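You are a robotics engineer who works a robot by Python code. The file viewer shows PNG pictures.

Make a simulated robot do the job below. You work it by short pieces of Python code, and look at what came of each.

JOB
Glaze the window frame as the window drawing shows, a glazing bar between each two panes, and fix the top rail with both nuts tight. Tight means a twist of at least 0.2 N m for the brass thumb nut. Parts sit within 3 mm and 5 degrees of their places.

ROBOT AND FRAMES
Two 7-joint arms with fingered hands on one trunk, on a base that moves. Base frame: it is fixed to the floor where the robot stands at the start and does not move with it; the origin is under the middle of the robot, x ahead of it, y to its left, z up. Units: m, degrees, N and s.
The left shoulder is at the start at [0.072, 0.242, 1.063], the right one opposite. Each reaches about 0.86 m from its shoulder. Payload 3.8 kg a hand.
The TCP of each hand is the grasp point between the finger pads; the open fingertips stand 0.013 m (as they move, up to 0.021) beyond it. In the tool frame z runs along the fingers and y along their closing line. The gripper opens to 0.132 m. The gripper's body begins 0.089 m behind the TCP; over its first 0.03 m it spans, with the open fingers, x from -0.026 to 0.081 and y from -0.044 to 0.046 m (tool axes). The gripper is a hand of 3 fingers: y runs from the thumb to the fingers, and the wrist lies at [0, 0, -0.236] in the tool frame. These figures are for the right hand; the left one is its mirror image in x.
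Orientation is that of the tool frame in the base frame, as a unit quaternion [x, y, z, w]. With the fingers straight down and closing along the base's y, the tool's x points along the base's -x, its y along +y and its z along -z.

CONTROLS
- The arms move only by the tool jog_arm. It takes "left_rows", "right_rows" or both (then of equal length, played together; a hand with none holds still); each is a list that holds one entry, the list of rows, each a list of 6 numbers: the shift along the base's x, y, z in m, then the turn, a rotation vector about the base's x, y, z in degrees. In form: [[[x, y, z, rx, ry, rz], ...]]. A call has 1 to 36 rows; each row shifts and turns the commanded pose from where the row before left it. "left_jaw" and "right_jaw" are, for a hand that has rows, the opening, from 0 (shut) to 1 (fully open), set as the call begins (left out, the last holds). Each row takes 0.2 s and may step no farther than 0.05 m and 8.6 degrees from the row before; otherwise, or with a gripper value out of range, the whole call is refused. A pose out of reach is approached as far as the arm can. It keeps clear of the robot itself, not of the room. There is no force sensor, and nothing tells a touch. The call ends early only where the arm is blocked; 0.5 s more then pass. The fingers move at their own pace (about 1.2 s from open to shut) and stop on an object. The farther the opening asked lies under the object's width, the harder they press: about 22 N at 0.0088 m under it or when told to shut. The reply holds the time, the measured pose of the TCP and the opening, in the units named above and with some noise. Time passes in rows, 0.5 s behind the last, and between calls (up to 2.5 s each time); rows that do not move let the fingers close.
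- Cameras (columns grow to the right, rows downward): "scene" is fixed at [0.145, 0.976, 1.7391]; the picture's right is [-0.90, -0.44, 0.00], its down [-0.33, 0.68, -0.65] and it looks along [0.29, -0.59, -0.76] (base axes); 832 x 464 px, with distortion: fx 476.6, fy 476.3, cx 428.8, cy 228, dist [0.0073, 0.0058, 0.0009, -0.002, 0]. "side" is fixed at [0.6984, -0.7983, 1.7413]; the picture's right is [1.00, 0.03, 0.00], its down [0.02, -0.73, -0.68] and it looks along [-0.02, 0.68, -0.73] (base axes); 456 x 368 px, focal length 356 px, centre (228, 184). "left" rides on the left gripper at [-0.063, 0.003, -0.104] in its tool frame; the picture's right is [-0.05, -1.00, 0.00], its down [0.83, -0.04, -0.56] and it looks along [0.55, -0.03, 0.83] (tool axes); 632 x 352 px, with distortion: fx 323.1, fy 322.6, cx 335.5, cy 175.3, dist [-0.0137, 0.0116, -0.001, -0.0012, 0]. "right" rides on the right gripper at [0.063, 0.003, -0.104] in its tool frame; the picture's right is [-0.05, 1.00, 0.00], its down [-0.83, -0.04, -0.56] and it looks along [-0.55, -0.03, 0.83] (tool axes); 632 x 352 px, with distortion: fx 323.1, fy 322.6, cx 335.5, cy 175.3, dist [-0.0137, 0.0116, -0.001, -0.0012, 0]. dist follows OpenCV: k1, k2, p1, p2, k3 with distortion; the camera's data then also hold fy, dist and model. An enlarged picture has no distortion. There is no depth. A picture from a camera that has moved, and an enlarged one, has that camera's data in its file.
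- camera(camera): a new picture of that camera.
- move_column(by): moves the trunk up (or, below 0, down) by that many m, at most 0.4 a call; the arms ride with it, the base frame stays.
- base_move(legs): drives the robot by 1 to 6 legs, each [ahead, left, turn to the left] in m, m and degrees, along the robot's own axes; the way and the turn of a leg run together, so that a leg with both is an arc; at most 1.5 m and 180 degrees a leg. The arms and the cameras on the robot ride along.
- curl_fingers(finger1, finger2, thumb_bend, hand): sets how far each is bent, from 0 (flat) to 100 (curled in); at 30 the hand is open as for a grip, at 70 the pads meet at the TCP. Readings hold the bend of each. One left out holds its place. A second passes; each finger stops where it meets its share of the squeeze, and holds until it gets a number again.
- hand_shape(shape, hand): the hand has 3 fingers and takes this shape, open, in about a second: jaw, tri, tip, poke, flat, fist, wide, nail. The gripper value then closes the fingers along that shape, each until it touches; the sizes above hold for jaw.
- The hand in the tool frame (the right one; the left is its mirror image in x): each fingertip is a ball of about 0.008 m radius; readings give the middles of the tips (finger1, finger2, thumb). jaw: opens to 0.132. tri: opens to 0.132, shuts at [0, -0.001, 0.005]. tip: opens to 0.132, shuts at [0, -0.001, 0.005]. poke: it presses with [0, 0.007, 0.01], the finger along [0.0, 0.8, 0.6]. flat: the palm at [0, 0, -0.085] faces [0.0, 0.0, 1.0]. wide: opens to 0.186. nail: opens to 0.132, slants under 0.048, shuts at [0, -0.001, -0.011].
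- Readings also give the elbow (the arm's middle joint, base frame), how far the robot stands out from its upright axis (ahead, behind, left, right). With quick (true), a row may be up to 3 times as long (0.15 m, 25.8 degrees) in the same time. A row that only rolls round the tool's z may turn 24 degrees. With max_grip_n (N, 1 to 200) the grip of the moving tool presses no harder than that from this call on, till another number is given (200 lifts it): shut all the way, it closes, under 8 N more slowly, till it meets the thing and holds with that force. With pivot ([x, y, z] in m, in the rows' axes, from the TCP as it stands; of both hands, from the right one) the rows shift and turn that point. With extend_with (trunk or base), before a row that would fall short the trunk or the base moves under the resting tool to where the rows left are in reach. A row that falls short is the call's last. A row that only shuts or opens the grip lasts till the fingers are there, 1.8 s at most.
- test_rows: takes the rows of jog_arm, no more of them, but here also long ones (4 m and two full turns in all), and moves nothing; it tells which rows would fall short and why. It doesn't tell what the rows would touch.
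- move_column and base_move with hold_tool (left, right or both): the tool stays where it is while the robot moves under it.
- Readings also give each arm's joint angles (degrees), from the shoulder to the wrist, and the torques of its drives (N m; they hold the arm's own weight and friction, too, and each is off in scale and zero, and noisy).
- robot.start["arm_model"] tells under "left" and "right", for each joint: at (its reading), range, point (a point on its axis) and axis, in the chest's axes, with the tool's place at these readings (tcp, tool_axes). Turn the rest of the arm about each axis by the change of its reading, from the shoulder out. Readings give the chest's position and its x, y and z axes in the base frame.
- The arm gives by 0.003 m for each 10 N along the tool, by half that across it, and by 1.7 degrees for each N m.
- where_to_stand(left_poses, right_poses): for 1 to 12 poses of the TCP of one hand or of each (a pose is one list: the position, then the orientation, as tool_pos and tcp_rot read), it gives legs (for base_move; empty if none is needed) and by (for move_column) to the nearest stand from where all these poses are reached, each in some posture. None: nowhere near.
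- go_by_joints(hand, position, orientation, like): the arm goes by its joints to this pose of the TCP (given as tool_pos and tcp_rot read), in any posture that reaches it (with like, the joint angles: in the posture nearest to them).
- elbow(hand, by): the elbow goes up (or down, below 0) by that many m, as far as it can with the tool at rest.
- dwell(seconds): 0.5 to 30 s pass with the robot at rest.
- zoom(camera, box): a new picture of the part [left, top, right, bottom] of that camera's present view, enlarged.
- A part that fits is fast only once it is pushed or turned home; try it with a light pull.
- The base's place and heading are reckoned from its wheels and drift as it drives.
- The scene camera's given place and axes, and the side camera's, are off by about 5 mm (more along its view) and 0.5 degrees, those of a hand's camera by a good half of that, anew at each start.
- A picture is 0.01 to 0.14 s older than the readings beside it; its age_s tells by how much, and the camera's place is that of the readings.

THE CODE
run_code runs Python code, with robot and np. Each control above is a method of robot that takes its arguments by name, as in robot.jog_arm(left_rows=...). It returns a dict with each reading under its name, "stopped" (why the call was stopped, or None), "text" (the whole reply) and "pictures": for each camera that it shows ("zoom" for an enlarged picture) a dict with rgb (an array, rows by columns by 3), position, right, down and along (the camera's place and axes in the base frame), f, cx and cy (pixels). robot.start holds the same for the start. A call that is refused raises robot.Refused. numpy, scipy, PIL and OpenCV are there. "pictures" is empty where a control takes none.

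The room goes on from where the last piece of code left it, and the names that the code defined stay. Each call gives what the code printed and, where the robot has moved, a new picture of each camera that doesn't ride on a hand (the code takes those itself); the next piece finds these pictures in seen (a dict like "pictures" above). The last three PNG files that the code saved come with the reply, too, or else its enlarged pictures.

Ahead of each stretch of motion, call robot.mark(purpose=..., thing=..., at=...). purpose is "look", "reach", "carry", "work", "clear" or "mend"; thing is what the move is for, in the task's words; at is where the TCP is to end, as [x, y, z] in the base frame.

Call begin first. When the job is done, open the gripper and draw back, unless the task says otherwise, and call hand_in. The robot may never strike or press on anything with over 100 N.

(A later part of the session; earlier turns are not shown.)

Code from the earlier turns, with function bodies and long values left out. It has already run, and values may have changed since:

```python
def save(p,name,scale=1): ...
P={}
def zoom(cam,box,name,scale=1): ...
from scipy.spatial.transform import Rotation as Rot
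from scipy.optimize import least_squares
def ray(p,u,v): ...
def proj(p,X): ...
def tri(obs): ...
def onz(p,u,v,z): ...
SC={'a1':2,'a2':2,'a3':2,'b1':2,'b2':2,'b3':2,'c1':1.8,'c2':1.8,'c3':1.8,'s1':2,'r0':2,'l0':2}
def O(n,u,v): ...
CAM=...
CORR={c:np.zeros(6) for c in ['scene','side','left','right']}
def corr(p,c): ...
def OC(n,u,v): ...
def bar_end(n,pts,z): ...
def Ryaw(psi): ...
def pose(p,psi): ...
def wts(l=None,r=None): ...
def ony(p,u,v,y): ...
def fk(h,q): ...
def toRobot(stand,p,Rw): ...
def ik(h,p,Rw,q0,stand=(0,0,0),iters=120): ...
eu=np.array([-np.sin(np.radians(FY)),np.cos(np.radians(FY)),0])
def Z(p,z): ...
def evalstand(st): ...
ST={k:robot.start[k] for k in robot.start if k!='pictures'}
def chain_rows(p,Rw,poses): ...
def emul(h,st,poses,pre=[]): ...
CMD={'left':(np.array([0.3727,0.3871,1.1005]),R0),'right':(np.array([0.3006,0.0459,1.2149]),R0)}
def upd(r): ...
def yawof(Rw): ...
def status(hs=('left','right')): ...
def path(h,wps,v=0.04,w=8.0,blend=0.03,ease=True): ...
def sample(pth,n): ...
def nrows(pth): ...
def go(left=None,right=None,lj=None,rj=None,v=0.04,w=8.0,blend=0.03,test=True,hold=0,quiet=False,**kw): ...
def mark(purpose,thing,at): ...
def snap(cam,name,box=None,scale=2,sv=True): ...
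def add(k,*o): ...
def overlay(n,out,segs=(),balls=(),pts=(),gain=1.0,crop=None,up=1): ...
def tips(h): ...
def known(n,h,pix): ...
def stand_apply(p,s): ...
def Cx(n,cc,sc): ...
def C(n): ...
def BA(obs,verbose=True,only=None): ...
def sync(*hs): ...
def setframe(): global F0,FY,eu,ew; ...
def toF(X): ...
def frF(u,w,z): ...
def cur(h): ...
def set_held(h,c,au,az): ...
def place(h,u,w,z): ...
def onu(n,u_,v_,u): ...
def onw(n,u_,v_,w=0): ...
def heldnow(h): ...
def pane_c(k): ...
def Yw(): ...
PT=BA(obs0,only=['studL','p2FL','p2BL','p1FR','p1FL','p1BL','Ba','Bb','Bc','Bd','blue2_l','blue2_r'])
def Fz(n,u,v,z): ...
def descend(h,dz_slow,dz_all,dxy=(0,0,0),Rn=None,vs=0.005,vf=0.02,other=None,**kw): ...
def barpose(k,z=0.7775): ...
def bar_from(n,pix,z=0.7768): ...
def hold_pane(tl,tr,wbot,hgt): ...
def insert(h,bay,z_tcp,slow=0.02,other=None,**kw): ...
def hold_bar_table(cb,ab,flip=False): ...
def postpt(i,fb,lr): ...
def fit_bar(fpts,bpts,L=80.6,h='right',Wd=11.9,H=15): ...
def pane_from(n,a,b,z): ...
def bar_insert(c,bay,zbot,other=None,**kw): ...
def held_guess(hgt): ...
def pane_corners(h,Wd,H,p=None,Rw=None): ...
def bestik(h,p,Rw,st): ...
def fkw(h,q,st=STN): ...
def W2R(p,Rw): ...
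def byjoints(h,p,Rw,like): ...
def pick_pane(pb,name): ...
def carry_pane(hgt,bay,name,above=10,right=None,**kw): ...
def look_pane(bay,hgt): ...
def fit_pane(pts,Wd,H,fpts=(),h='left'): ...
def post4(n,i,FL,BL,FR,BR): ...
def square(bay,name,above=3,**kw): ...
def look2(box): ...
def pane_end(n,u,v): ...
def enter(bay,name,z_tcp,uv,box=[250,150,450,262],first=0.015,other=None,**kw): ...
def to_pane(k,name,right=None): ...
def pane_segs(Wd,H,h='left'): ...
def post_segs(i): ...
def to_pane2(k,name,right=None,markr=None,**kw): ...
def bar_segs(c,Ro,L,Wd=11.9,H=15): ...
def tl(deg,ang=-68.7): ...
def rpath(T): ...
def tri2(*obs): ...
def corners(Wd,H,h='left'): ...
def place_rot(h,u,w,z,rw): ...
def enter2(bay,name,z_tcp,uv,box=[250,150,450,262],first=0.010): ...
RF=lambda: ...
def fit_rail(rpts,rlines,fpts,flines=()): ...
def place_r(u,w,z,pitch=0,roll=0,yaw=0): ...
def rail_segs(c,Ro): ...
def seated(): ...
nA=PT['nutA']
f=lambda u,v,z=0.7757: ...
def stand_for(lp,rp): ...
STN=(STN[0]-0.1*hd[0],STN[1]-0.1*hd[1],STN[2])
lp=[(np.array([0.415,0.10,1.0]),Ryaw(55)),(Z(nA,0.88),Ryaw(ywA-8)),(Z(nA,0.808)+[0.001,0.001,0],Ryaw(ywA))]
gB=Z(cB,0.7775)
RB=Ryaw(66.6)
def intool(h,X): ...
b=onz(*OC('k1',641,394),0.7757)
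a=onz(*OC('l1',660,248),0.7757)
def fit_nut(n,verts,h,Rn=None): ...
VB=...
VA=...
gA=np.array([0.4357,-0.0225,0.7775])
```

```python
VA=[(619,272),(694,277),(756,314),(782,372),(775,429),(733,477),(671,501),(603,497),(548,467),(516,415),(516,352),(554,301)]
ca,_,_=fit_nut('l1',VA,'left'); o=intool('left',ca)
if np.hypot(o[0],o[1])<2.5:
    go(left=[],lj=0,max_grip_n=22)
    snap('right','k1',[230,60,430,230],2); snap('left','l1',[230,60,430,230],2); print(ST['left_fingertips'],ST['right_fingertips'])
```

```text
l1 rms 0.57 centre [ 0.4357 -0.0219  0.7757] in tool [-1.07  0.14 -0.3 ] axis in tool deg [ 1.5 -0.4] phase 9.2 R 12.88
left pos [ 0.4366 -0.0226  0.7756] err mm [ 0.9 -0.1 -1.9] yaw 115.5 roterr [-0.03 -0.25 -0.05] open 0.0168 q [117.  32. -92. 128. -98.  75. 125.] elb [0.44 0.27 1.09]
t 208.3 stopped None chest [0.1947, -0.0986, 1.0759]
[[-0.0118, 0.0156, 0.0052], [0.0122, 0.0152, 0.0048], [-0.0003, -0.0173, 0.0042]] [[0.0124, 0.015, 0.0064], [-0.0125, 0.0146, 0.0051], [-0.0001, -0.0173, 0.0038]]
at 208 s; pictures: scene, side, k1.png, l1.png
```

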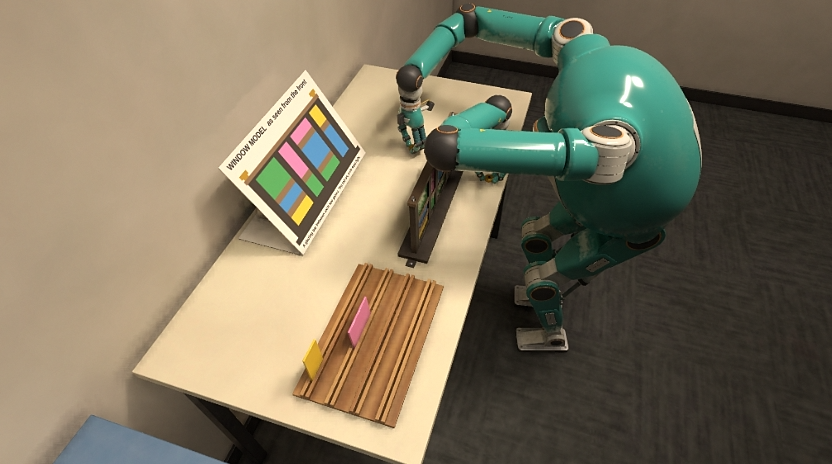

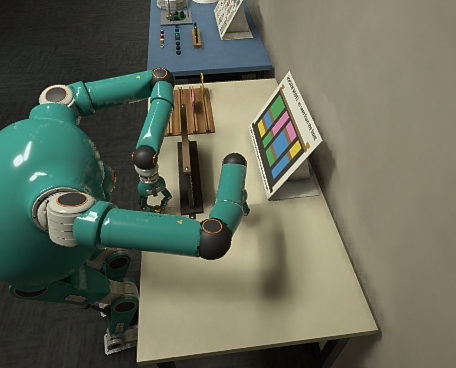

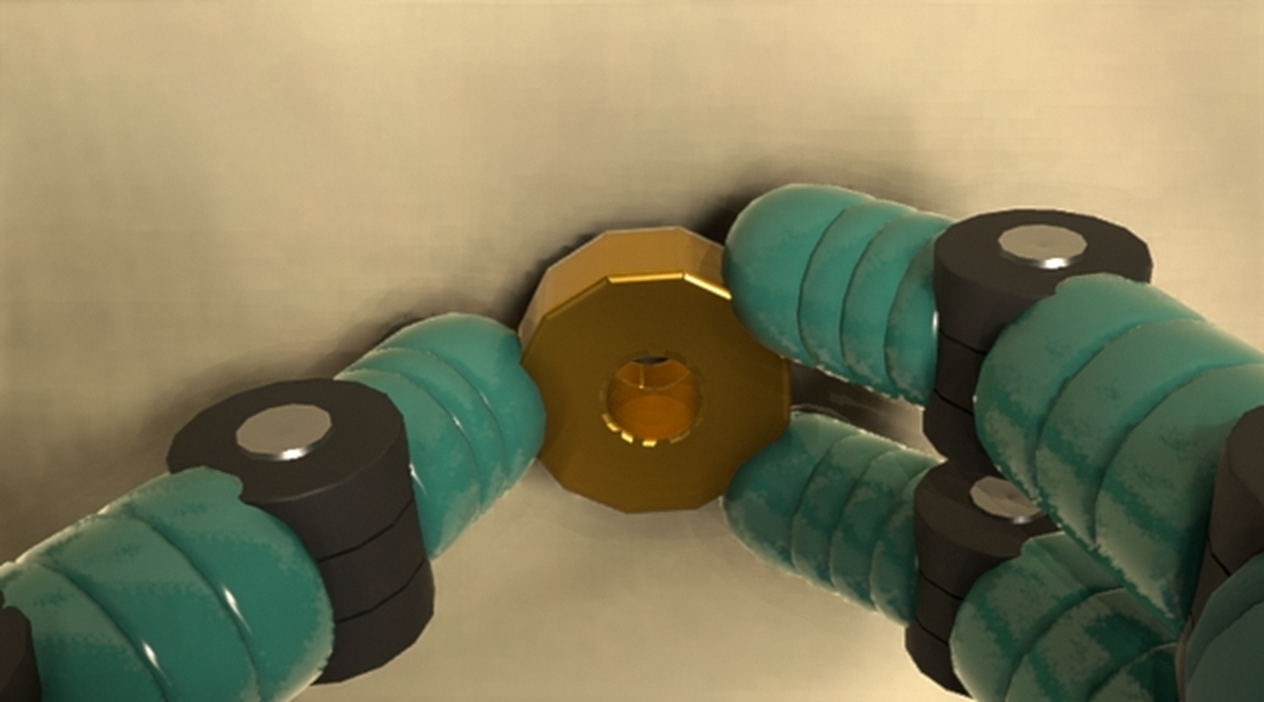

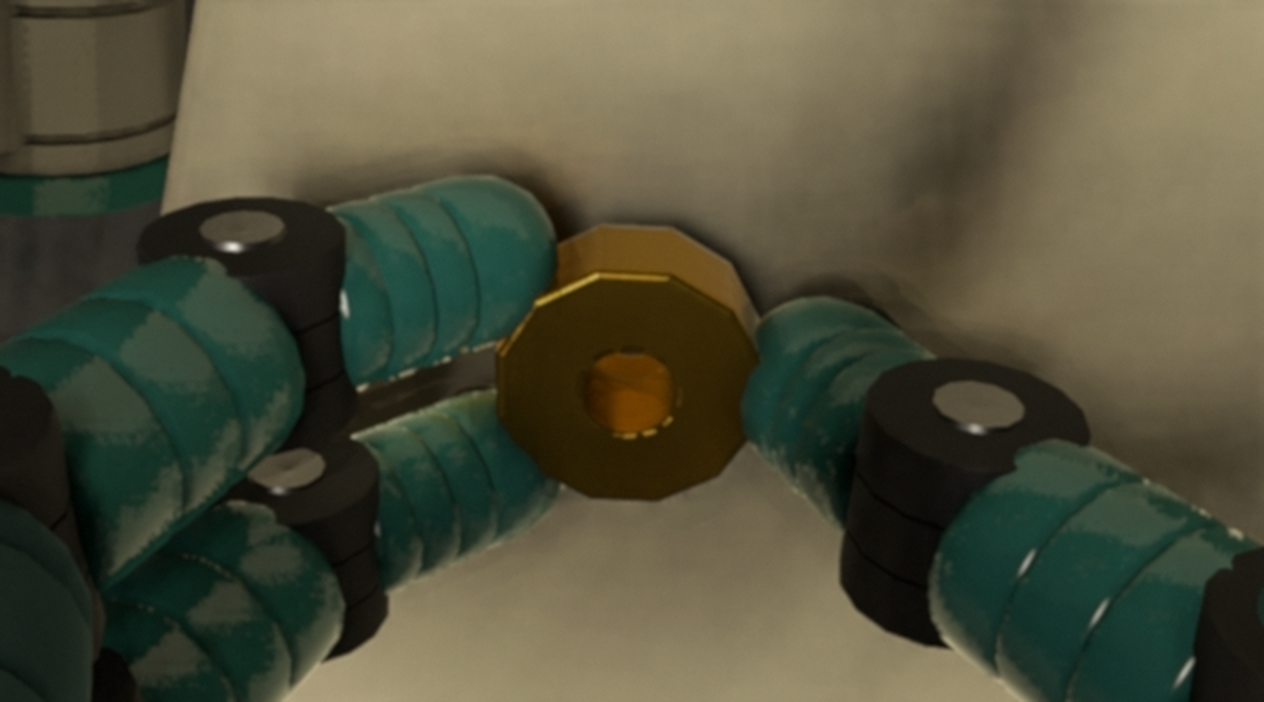

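```python
VB=[(607,277),(684,274),(789,366),(789,424),(696,510),(627,513),(560,485),(544,314)]
VA=[(594,273),(669,276),(735,309),(716,474),(654,499),(585,498),(528,469),(497,415),(498,355),(534,302)]
NT={}
for hh,n,V in(('right','k1',VB),('left','l1',VA)):
    c_,ax,_=fit_nut(n,V,hh); NT[hh]=intool(hh,c_)/1000
SL=frF(166.9,0.15,969.3); SR=frF(-166.9,0.1,969.3)
for yw in(180,200,220): print('L',yw,ik('left',Z(SL,0.99),Ryaw(yw),[130,70,-62,110,-60,100,150],STN))
for yw in(140,160,180): print('R',yw,ik('right',Z(SR,0.99),Ryaw(yw),[130,45,-70,110,110,-90,-150],STN))
```

```text
k1 rms 0.81 centre [ 0.701  -0.0475  0.7757] in tool [0.4  0.58 1.2 ] axis in tool deg [ 0.2 -1. ] phase 21.7 R 12.80
l1 rms 1.1 centre [ 0.4345 -0.0227  0.7757] in tool [-0.81  1.97 -0.11] axis in tool deg [ 0.9 -1.6] phase 10.0 R 12.82
L 180 (array([128.5148,  85.0814, -83.5079, 105.8275, -69.6144,  94.6719, 117.0781]), np.float64(3.584053832637398e-16), array([0.2293, 0.4254, 1.1919]))
L 200 (array([130.0595,  85.1463, -85.5223, 105.838 , -69.2306,  93.9975, 136.8252]), np.float64(3.6043804257647055e-16), array([0.2285, 0.4244, 1.1952]))
L 220 (array([132.7083,  85.2017, -88.9725, 105.8467, -68.5717,  92.8516, 156.3832]), np.float64(1.1474653497765167e-16), array([0.2272, 0.4226, 1.2008]))
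R 140 (array([ 130.6316,   55.0251,  -73.1995,  112.9684,  112.4698,  -93.0475, -119.6465]), np.float64(1.756381556400764e-16), array([ 0.633 , -0.3023,  1.1993]))
R 160 (array([ 128.6755,   54.4785,  -70.6699,  112.9241,  111.5251,  -94.7852, -138.9489]), np.float64(2.853468201161172e-16), array([ 0.636 , -0.3005,  1.1907]))
R 180 (array([ 125.7095,   53.4811,  -66.8054,  112.8487,  110.0756,  -97.5218, -157.9116]), np.float64(3.5426633029380117e-17), array([ 0.6402, -0.2973,  1.1774]))
at 208 s; pictures: none, as the robot has not moved
```

```python
sync('left','right'); pl,Rl=CMD['left']; pr,Rr=CMD['right']
lp=[(Z(pl,0.85),Rl),(np.array([0.44,0.04,0.99]),Ryaw(135)),(frF(100,-35,1045),Ryaw(195)),(Z(SL,1.022),Ryaw(222))]
rp=[(Z(pr,0.83),Rr),(np.array([0.675,-0.045,0.99]),Ryaw(115)),(frF(-175,35,1035),Ryaw(165)),(Z(SR,1.022),Ryaw(182))]
mark('carry','nut',Z(SR,1.022))
go(left=lp,right=rp,w=8.4,blend=0.024)
snap('right','k1',[200,20,460,230],2); snap('left','l1',[200,20,460,230],2)
```

```text
left pos [0.5069 0.3166 1.0211] err mm [ 1.7  1.2 -0.9] yaw -137.7 roterr [ 0.15 -0.07  0.33] open 0.0162 q [132.  85. -83. 104. -68.  98. 159.] elb [0.22 0.43 1.2 ]
right pos [ 0.5564 -0.0127  1.0236] err mm [1.  1.9 1.6] yaw -178.1 roterr [-0.12  0.11 -0.06] open 0.014 q [ 125.   52.  -60.  110.  111. -104. -159.] elb [ 0.64 -0.28  1.17]
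t 212.1 stopped None chest [0.1946, -0.099, 1.0761]
at 212 s; pictures: scene, side, k1.png, l1.png
```

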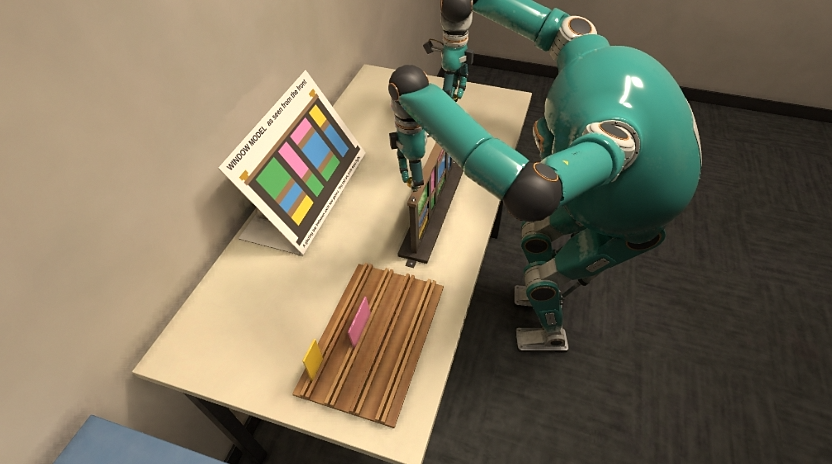

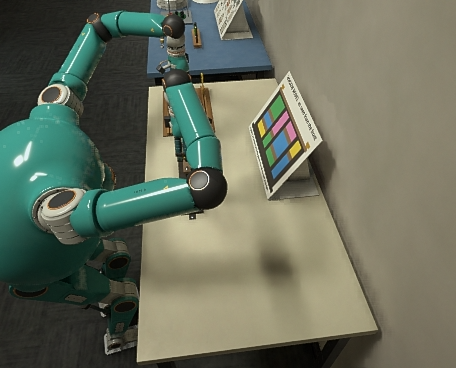

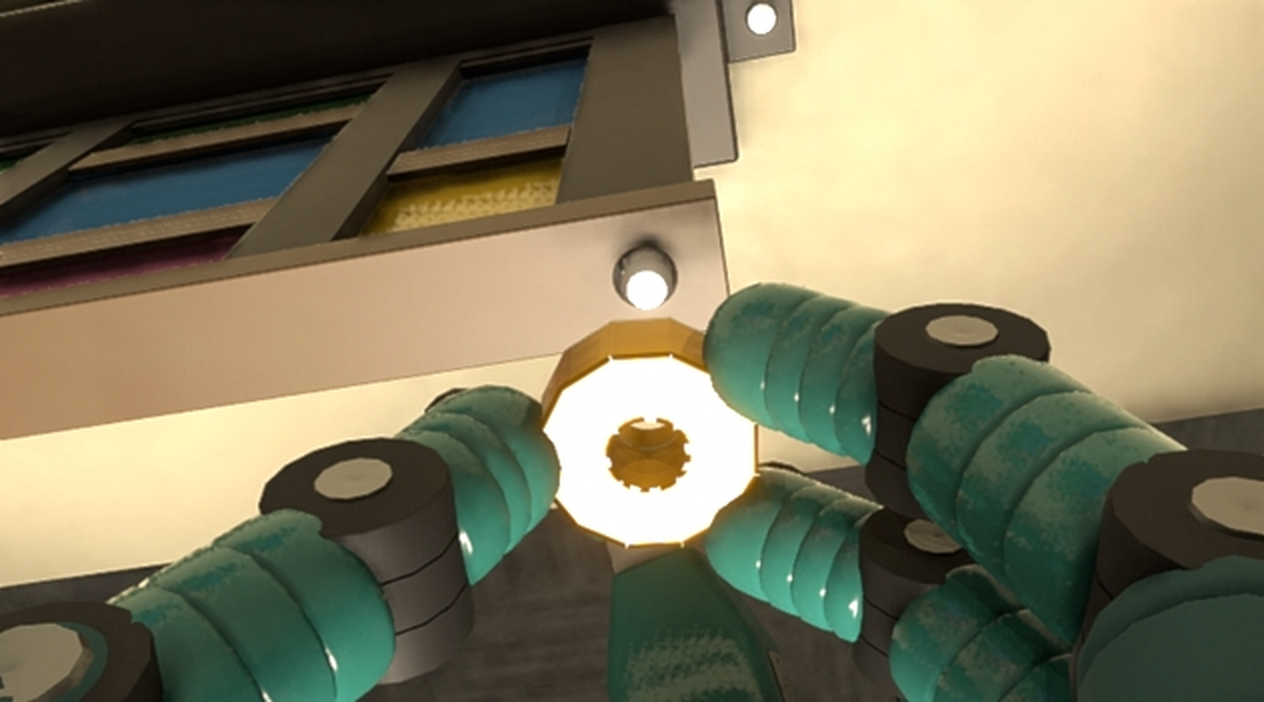

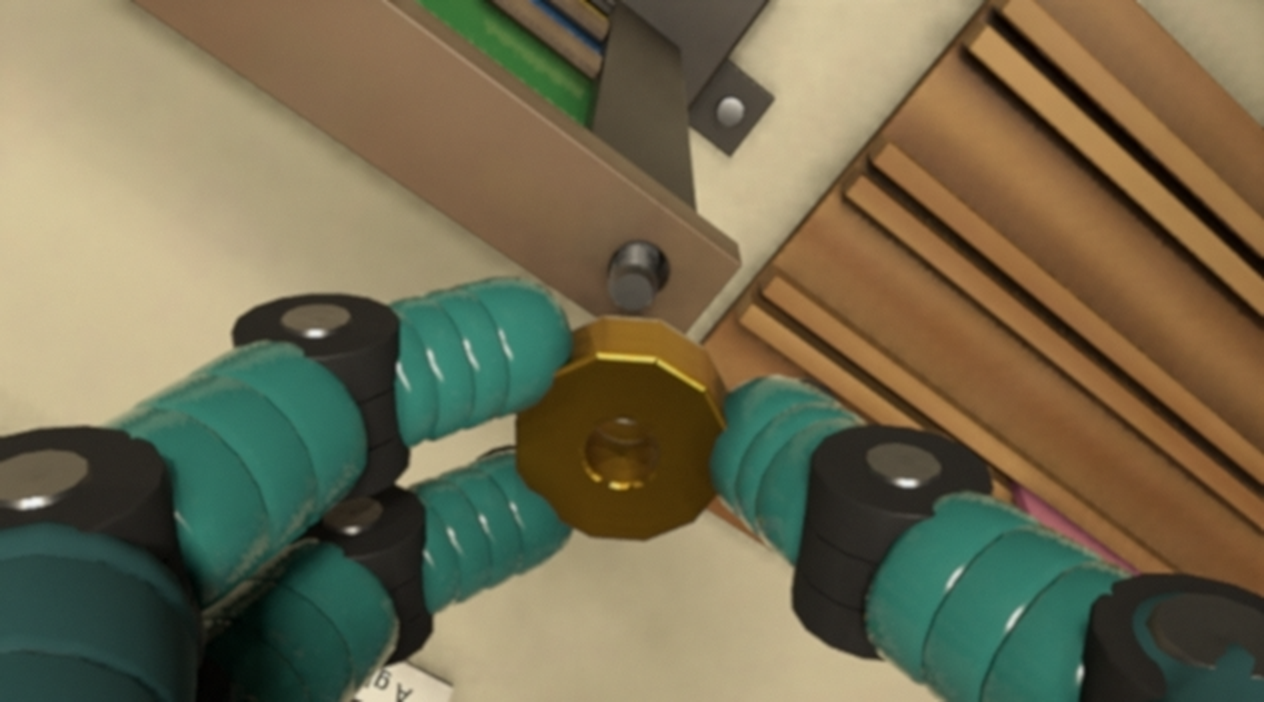

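```python
VB=[(607,356),(670,353),(758,427),(760,475),(685,545),(626,546),(574,524),(557,389)]
VA=[(598,357),(657,360),(707,389),(691,520),(641,539),(585,533),(517,468),(517,420)]
for hh,n,V in(('right','k1',VB),('left','l1',VA)):
    c_,ax,_=fit_nut(n,V,hh,Rn=0.01281)
print(ST['left_fingertips'],ST['right_fingertips'])
snap('scene','s1',[432,62,482,122],1.5); snap('side','s2',[165,135,215,185],2); snap('scene','s3',[390,160,440,215],1.5)
```

```text
k1 rms 0.65 centre [ 0.5589 -0.0145  1.0206] in tool [2.43 1.9  2.97] axis in tool deg [-1.5 -1.8] phase 18.3 R 12.60
l1 rms 0.7 centre [0.5091 0.3163 1.0198] in tool [1.5  1.7  1.27] axis in tool deg [1.7 0.2] phase 25.6 R 12.60
[[-0.0118, 0.0156, 0.0052], [0.0122, 0.0152, 0.0048], [-0.0003, -0.0161, 0.0041]] [[0.0124, 0.015, 0.0064], [-0.0125, 0.0146, 0.0051], [0.0003, -0.017, 0.0052]]
at 212 s; pictures: s1.png, s2.png, s3.png
```

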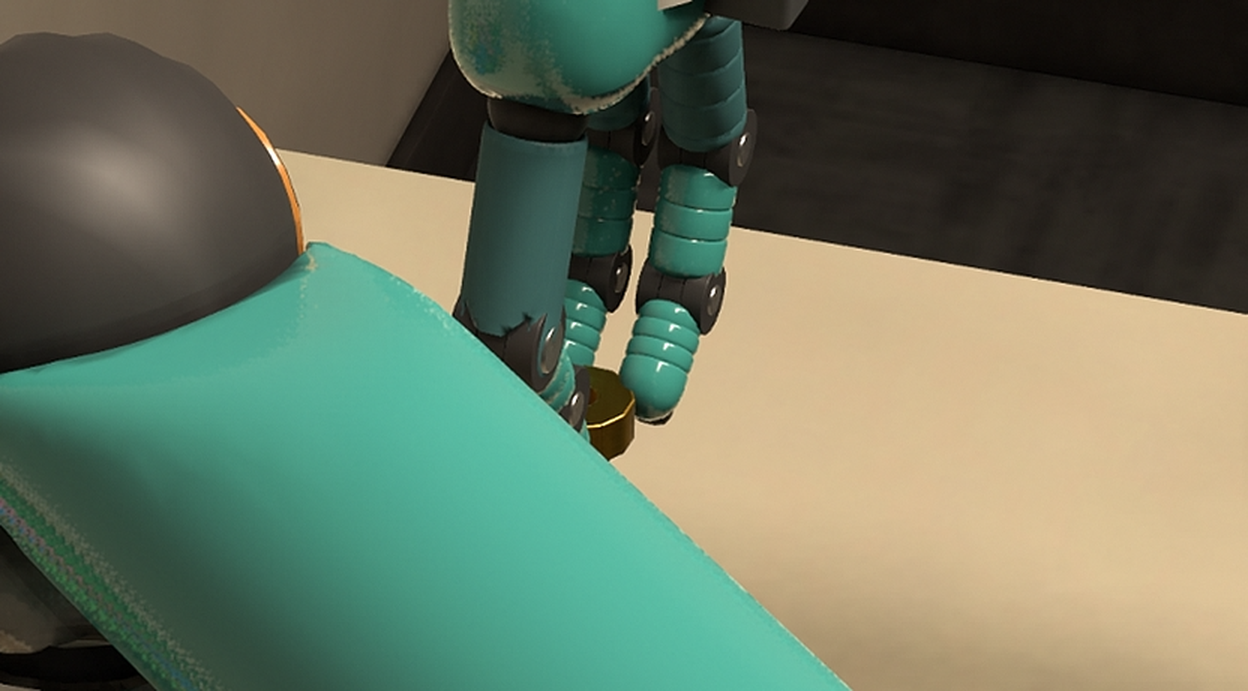

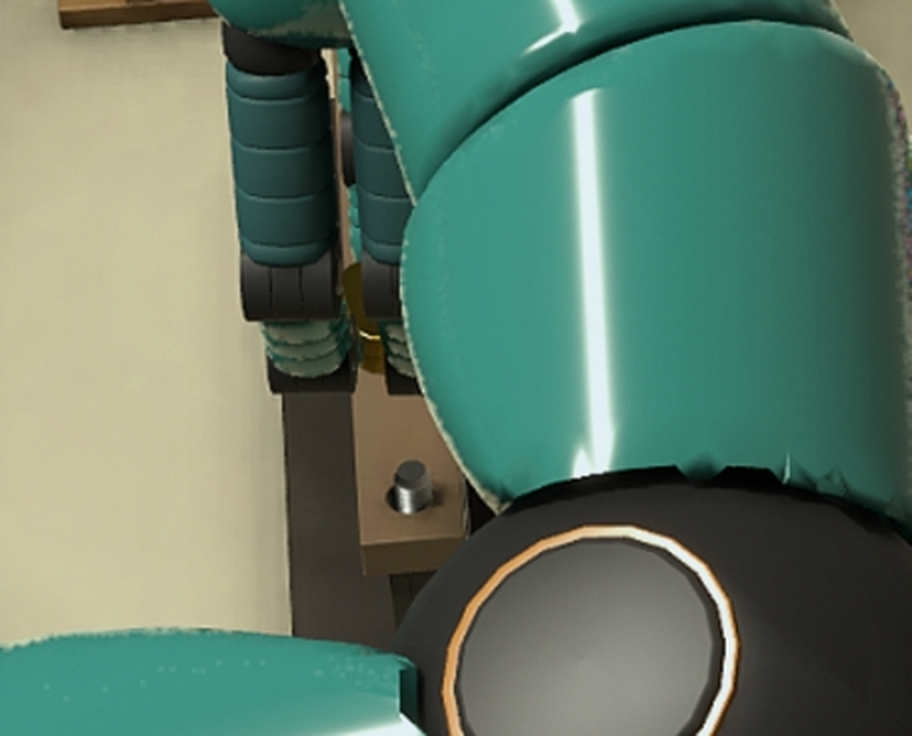

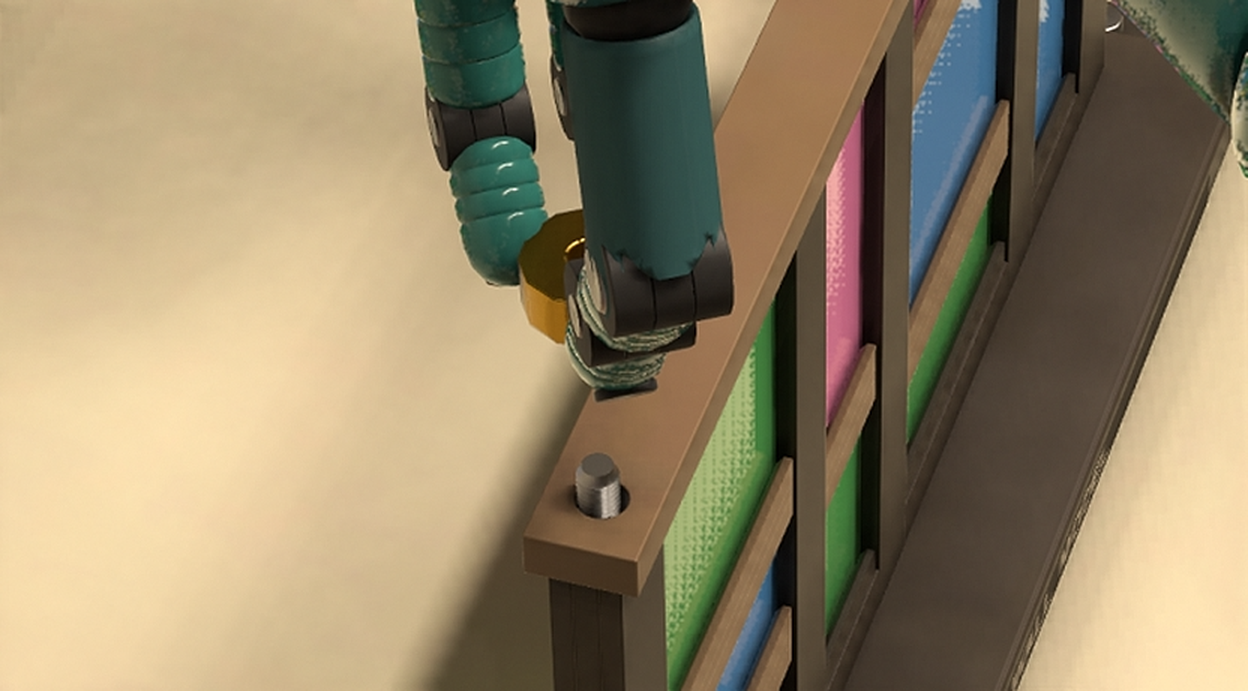

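```python
r=robot.camera(camera='left'); print([k for k in r if k!='pictures'][:40]); 
old={h_:cur(h_)[0] for h_ in('left','right')}
if 'left_tool_pos' in r: upd(r)
for h_ in old: print(h_,(cur(h_)[0]-old[h_])*1000)
print(r['text'][:600])
for n,h_ in(('l1','left'),('k1','right')):
    p=P[n]; q=np.array(ST[h_+'_tool_pos']); Rw=Rot.from_quat(ST[h_+'_tcp_rot']); print(h_,Rw.inv().apply(np.array(p['position'])-q)*1000)
print(CORR['left'],CORR['right'])
```

```text
['stopped', 'text', 'taken']
left [0. 0. 0.]
right [0. 0. 0.]
taken
left [ -62.3749    1.3933 -104.1635]
right [  63.0161    3.477  -101.7218]
[ 0.0001  0.0023 -0.0038 -0.0011 -0.0002 -0.0014] [ 0.0023 -0.0013  0.0015 -0.006  -0.0033 -0.0042]
at 212 s; pictures: none, as the robot has not moved
```

```python
def tool_from_pic(n):
    """tool pose implied by the picture's own (uncorrected) camera pose"""
    p=P[n]; s=-1 if CAM[n]=='left' else 1
    M=np.array([[-0.05,s*1.0,0.0],[-s*0.83,-0.04,-0.56],[-s*0.55,-0.03,0.83]]).T
    return None
NUTC={}
def nut_in_cam(n,verts,h):
    c_,ax,ph=fit_nut(n,verts,h,Rn=0.01281); p=C(n); Rm=np.stack([p['right'],p['down'],p['along']],1)
    NUTC[h]=(Rm.T@(c_-p['position']),Rm.T@ax); print(h,'nut in cam mm',(NUTC[h][0]*1000).round(2))
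nut_in_cam('k1',VB,'right'); nut_in_cam('l1',VA,'left')
def cam_fit(n,pts):
    p0=C(n)
    def res(x):
        p=corr(p0,x); r=[]
        for u,v,X,s in pts: r+=list((proj(p,X)[0]-np.array([u,v])/SC[n])/p['f']*np.linalg.norm(X-p['position'])/(s/1000))
        return np.r_[r,x[:3]/0.0015,x[3:]/np.radians(0.2)]
    s=least_squares(res,np.zeros(6),x_scale=0.001); p=corr(p0,s.x)
    print('cam shift world',((p['position']-p0['position'])*1000).round(1),np.degrees(s.x[3:]).round(2),'res',s.fun[:-6].round(1)); return p
def nut_world(h,p):
    Rm=np.stack([p['right'],p['down'],p['along']],1); return p['position']+Rm@NUTC[h][0],Rm@NUTC[h][1]
pR=cam_fit('k1',[(647,290,SR,0.15),(761,18,PT['screwR'],0.7),(737,160,PT['baseRF'],0.7),(715,197,frF(-179.5,10.0,961.3),0.7)])
pL=cam_fit('l1',[(632,291,SL,0.15),(730,110,PT['screwL'],0.7),(740,264,frF(179.5,-11.2,961.3),0.7)])
for h_,p,S in(('right',pR,SR),('left',pL,SL)):
    c_,ax=nut_world(h_,p); print(h_,'nut top - stud top',((c_-S)*1000).round(2),'axis',np.degrees(ax[:2]).round(1))
```

```text
k1 rms 0.65 centre [ 0.5589 -0.0145  1.0206] in tool [2.43 1.9  2.97] axis in tool deg [-1.5 -1.8] phase 18.3 R 12.60
right nut in cam mm [ -0.27  -6.97 119.18]
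l1 rms 0.7 centre [0.5091 0.3163 1.0198] in tool [1.5  1.7  1.27] axis in tool deg [1.7 0.2] phase 25.6 R 12.60
left nut in cam mm [ -3.37  -7.88 126.88]
cam shift world [-1.7 -0.4  1.2] [0.06 0.03 0.04] res [-0.1  0.3  0.9  0.1 -0.8 -0.8  0.7 -0.1]
cam shift world [-3.3 -0.7 -2. ] [ 0.01 -0.09 -0.06] res [ 0.4 -0.3 -0.9  0.7 -0.4 -0.4]
right nut top - stud top [ 1.86 -0.38 52.5 ] axis [-1.5  1.9]
left nut top - stud top [ 0.75  0.01 48.52] axis [1.3 0.9]
at 212 s; pictures: none, as the robot has not moved
```

```python
def lm(p,n,u,v,z): return onz(p,u/SC[n],v/SC[n],z)
LM={'R_corner':lm(pR,'k1',715,197,0.9613),'R_screw':lm(pR,'k1',761,18,0.7655),'R_base':lm(pR,'k1',737,160,0.773),'R_edgeB':lm(pR,'k1',0,316,0.9613),'R_edgeF':lm(pR,'k1',0,439,0.9613),
    'L_corner':lm(pL,'l1',740,264,0.9613),'L_screw':lm(pL,'l1',730,110,0.7645),'L_edgeF':lm(pL,'l1',381,0,0.9613),'L_edgeB':lm(pL,'l1',132,0,0.9613),'L_end':lm(pL,'l1',686,333,0.9613)}
for k,v in LM.items(): print(k,toF(v).round(1))
W={}
for h_,p,S in(('right',pR,SR),('left',pL,SL)):
    c_,ax=nut_world(h_,p); d=S+[0,0,0.0147+0.002]-c_
    cur_true=c_+Ryaw(0).apply([0,0,0]); pc,Rc=CMD[h_]
    W[h_]=[(pc+np.r_[d[:2],d[2]*0.5],Rc),(pc+d,Rc)]; print(h_,d*1000)
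mark('carry','nut',W['right'][-1][0])
go(left=W['left'],right=W['right'],v=0.010,blend=0.006,hold=1)
snap('right','k1',[200,20,460,230],2); snap('left','l1',[200,20,460,230],2); snap('side','s2',[172,150,202,175],2)
```

```text
R_corner [-179.    10.   961.3]
R_screw [-201.1    0.1  765.5]
R_base [-188.5  -39.1  773. ]
R_edgeB [-61.7   9.7 961.3]
R_edgeF [-50.2 -11.7 961.3]
L_corner [179.9 -11.1 961.3]
L_screw [201.7   0.1 764.5]
L_edgeF [114.9 -10.9 961.3]
L_edgeB [ 86.7  10.  961.3]
L_end [180.2   3.5 961.3]
right [ -1.8647   0.3752 -35.8015]
left [ -0.7518  -0.0139 -31.8235]
left pos [0.5048 0.3165 0.9893] err mm [ 0.3  1.1 -0.9] yaw -138.0 roterr [ 0.08 -0.21 -0.03] open 0.0162 q [128.  85. -84. 107. -70.  94. 160.] elb [0.22 0.43 1.19]
right pos [ 0.5546 -0.0139  0.9879] err mm [1.  0.3 1.7] yaw -178.2 roterr [-0.11 -0.   -0.18] open 0.014 q [ 122.   52.  -62.  114.  108. -100. -158.] elb [ 0.64 -0.29  1.16]
t 213.5 stopped None chest [0.1951, -0.0994, 1.0753]
at 214 s; pictures: scene, side, k1.png, l1.png, s2.png
```

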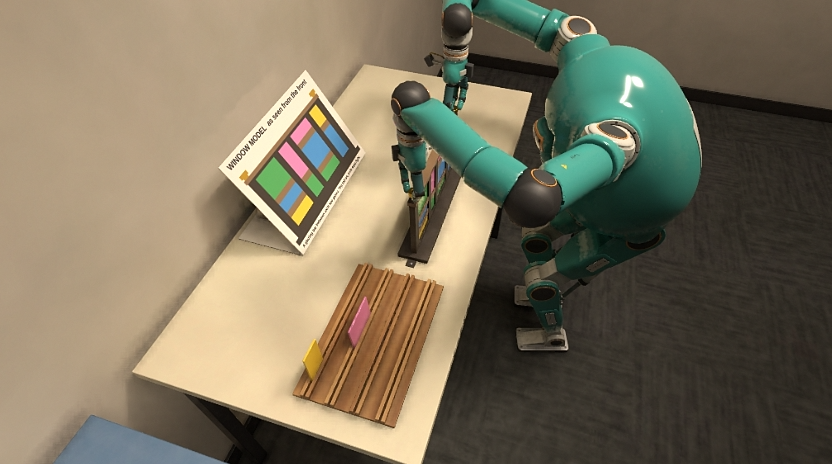

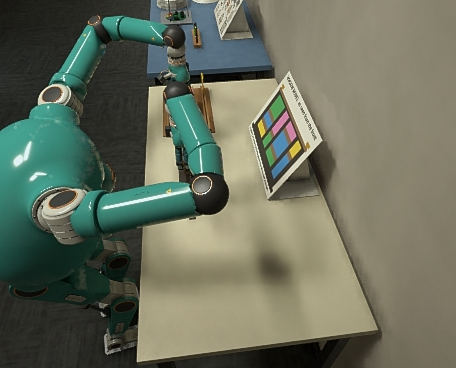

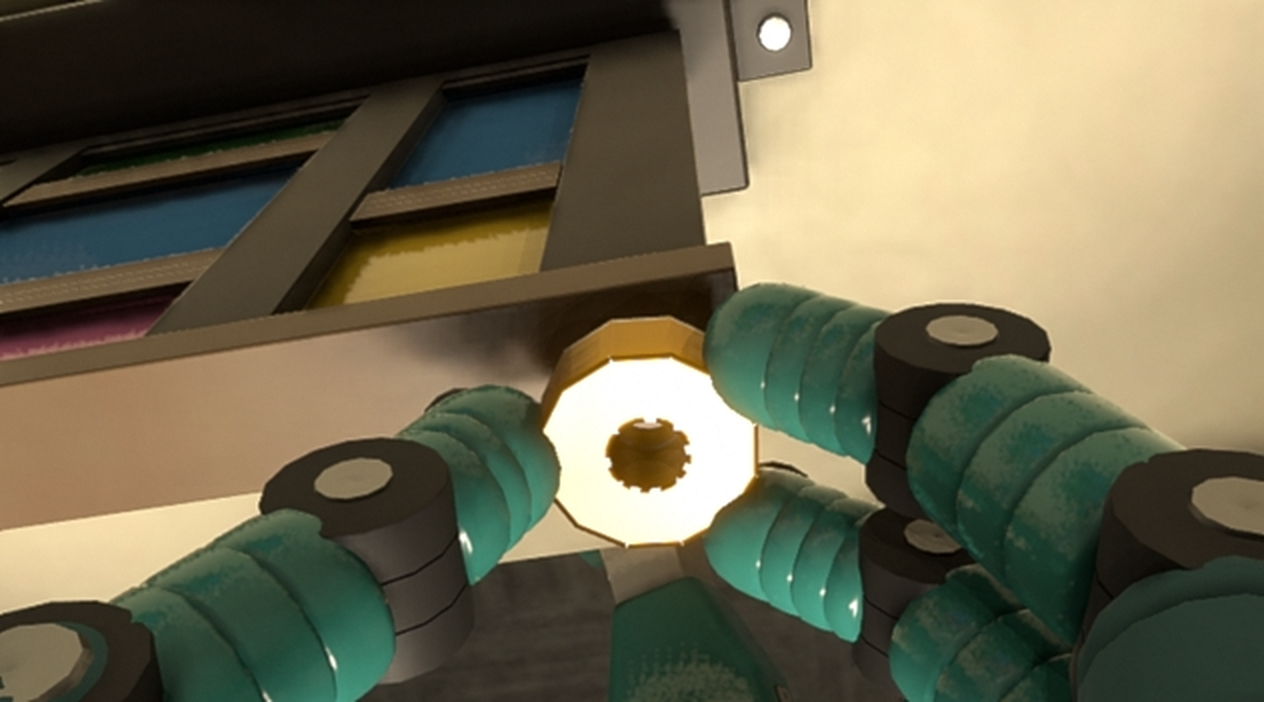

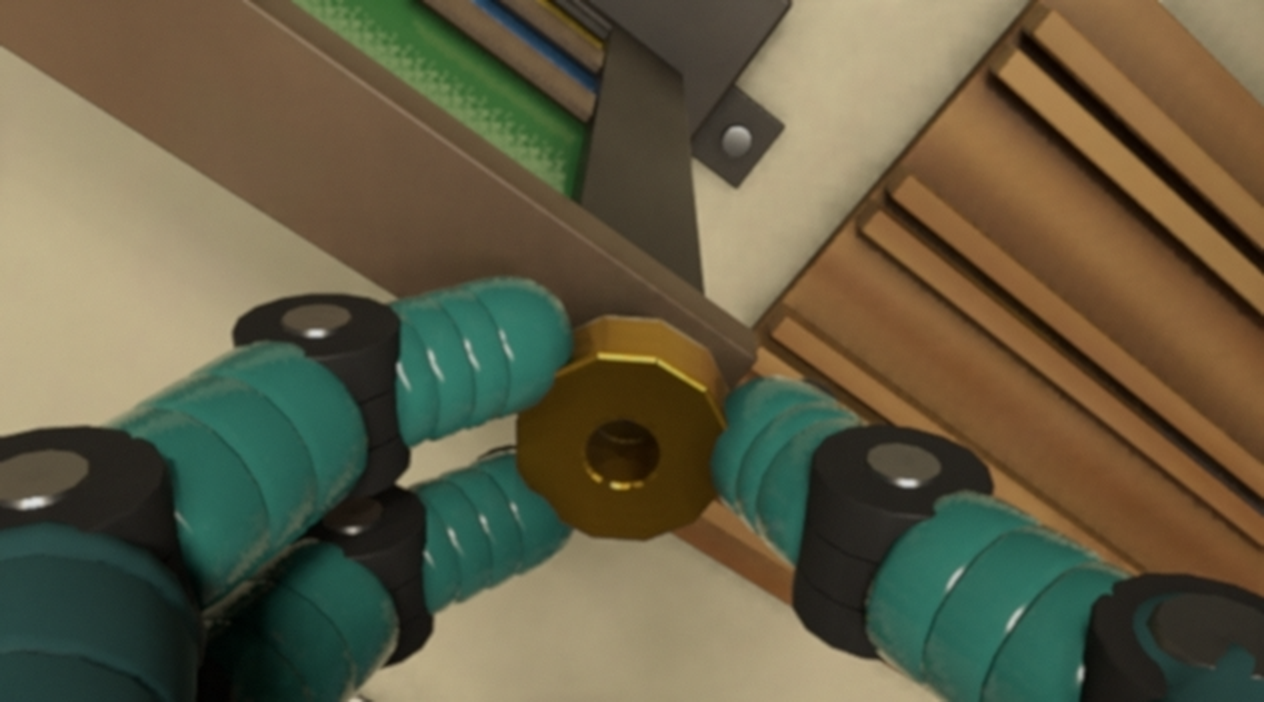

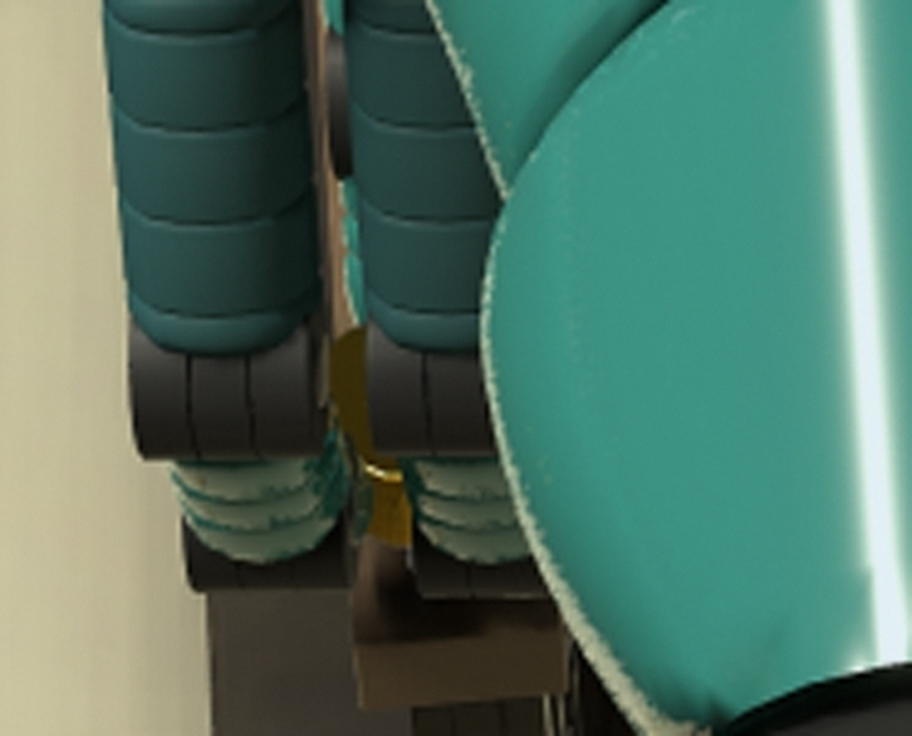

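```python
def cam_fit(n,pts,lines=(),sp=0.0015):
    p0=C(n)
    def res(x):
        p=corr(p0,x); r=[]
        for u,v,X,s in pts: r+=list((proj(p,X)[0]-np.array([u,v])/SC[n])/p['f']*np.linalg.norm(X-p['position'])/(s/1000))
        for u,v,A,D,s in lines:
            o,d=ray(p,u/SC[n],v/SC[n]); nn=np.cross(d,D); nn/=np.linalg.norm(nn); r.append((A-o)@nn/(s/1000))
        return np.r_[r,x[:3]/sp,x[3:]/np.radians(0.2)]
    s=least_squares(res,np.zeros(6),x_scale=0.001); p=corr(p0,s.x)
    print('cam shift world',((p['position']-p0['position'])*1000).round(1),np.degrees(s.x[3:]).round(2),'res',s.fun[:-6].round(1)); return p
pR=cam_fit('k1',[(734,267,LM['R_corner'],0.2),(774,33,LM['R_screw'],0.4),(748,188,LM['R_base'],0.4)],[(0,386,LM['R_edgeB'],eu,0.2),(0,528,LM['R_edgeF'],eu,0.2)])
pL=cam_fit('l1',[(756,360,LM['L_corner'],0.2),(736,140,LM['L_screw'],0.4)],[(244,0,LM['L_edgeF'],eu,0.2),(0,45,LM['L_edgeB'],eu,0.2),(372,277,LM['L_edgeB'],eu,0.2)])
OFF={}
for h_,p,S in(('right',pR,SR),('left',pL,SL)):
    c_,ax=nut_world(h_,p); OFF[h_]=c_-S; print(h_,'nut top - stud top',((c_-S)*1000).round(2),'axis',np.degrees(ax[:2]).round(1))
snap('scene','s3',[395,170,435,215],1.5); snap('scene','s1',[435,85,475,130],1.5)
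print(ST['left_joint torques'],ST['right_joint torques'])
```

```text
cam shift world [-1.9  1.4  1.1] [ 0.21  0.01 -0.14] res [-0.2  0.2  0.3 -0.1 -0.2 -0.7 -0.4  0. ]
cam shift world [-3.7 -0.3 -1.1] [0.07 0.12 0.08] res [ 0.5 -0.8  0.   0.1  0.4 -1.2  1.3]
right nut top - stud top [ 0.13  0.36 18.62] axis [-1.5  1.9]
left nut top - stud top [-0.21 -1.39 16.75] axis [1.3 0.8]
[11.77, 2.61, 6.34, -1.16, 0.04, -0.12, -0.22] [12.35, 2.26, 6.17, -1.21, -0.01, -0.11, -0.02]
at 214 s; pictures: s3.png, s1.png
```

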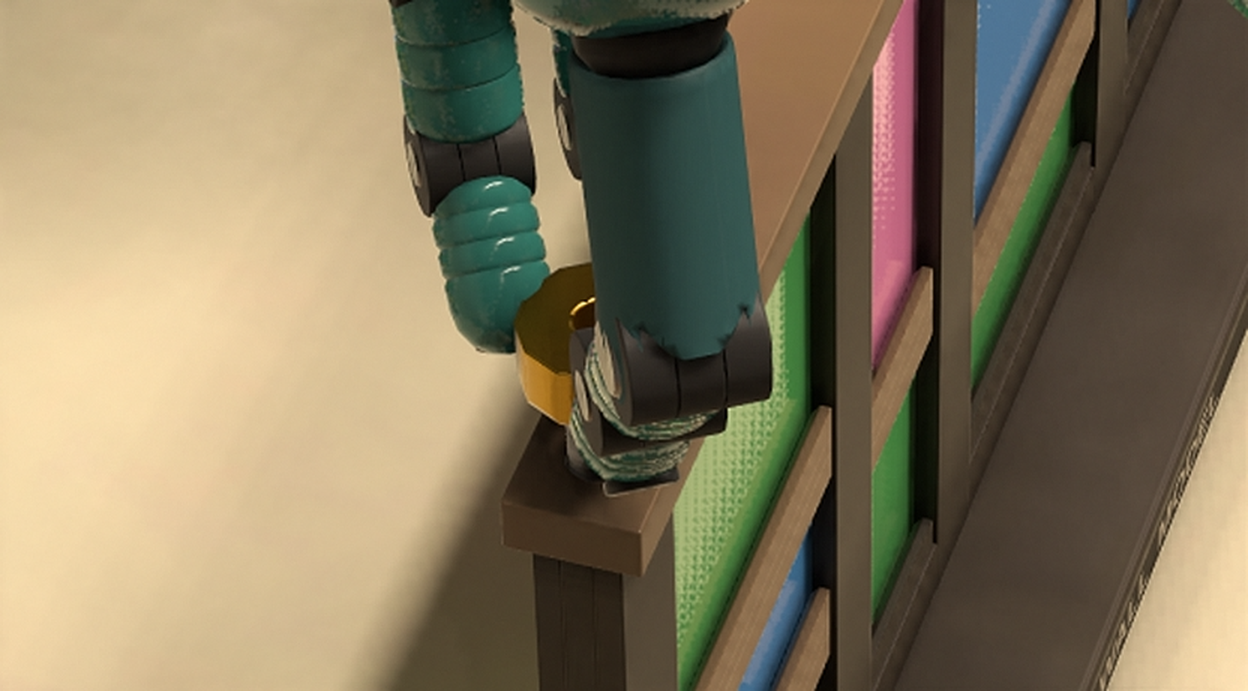

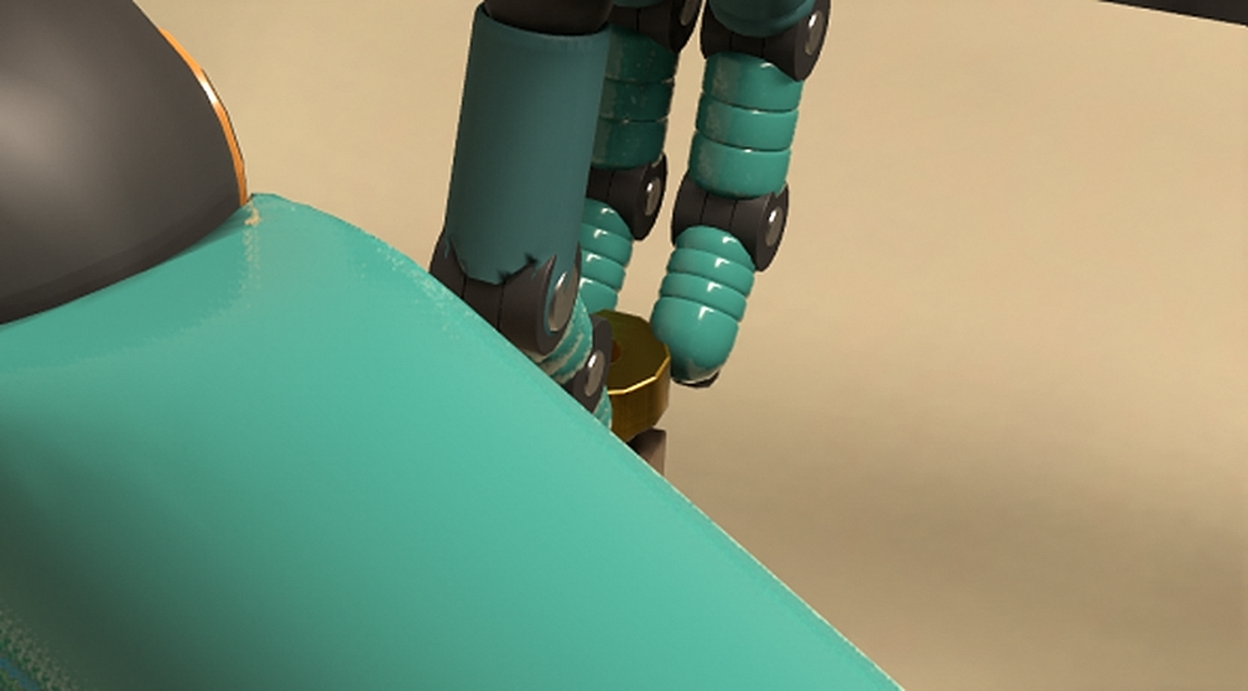

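```python
def nut_segs(c,ph,col=(255,0,0)):
    th=np.radians(ph+30*np.arange(13)); S=[]
    for dz in(0,-0.010):
        V=c+np.stack([0.01281*np.cos(th),0.01281*np.sin(th),0*th+dz],1); S+=[(V[i],V[i+1],col) for i in range(12)]
    V=c+np.stack([0.0042*np.cos(th),0.0042*np.sin(th),0*th],1); S+=[(V[i],V[i+1],col) for i in range(12)]
    return S
overlay('s3','o1.png',nut_segs(SL+OFF['left'],25.6)+[(a,b,(0,255,0)) for a,b in rail_segs(frF(0.4,-0.55,961.3),RF())],gain=1.4,crop=(400,200,800,600),up=1)
overlay('s3','o1.png',nut_segs(SL+OFF['left'],25.6)+[(a,b,(0,255,0)) for a,b in rail_segs(frF(0.4,-0.55,961.3),RF())],gain=1.4,crop=(900,450,1500,1200),up=2)
overlay('s1','o2.png',nut_segs(SR+OFF['right'],18.3)+[(a,b,(0,255,0)) for a,b in rail_segs(frF(0.4,-0.7,961.3),RF())],gain=1.4,crop=(950,450,1550,1050),up=2)
overlay('s2','o3.png',nut_segs(SR+OFF['right'],18.3)+[(a,b,(0,255,0)) for a,b in rail_segs(frF(0.4,-0.7,961.3),RF())],gain=1.4)
```

```text
at 214 s; pictures: o1.png, o2.png, o3.png
```

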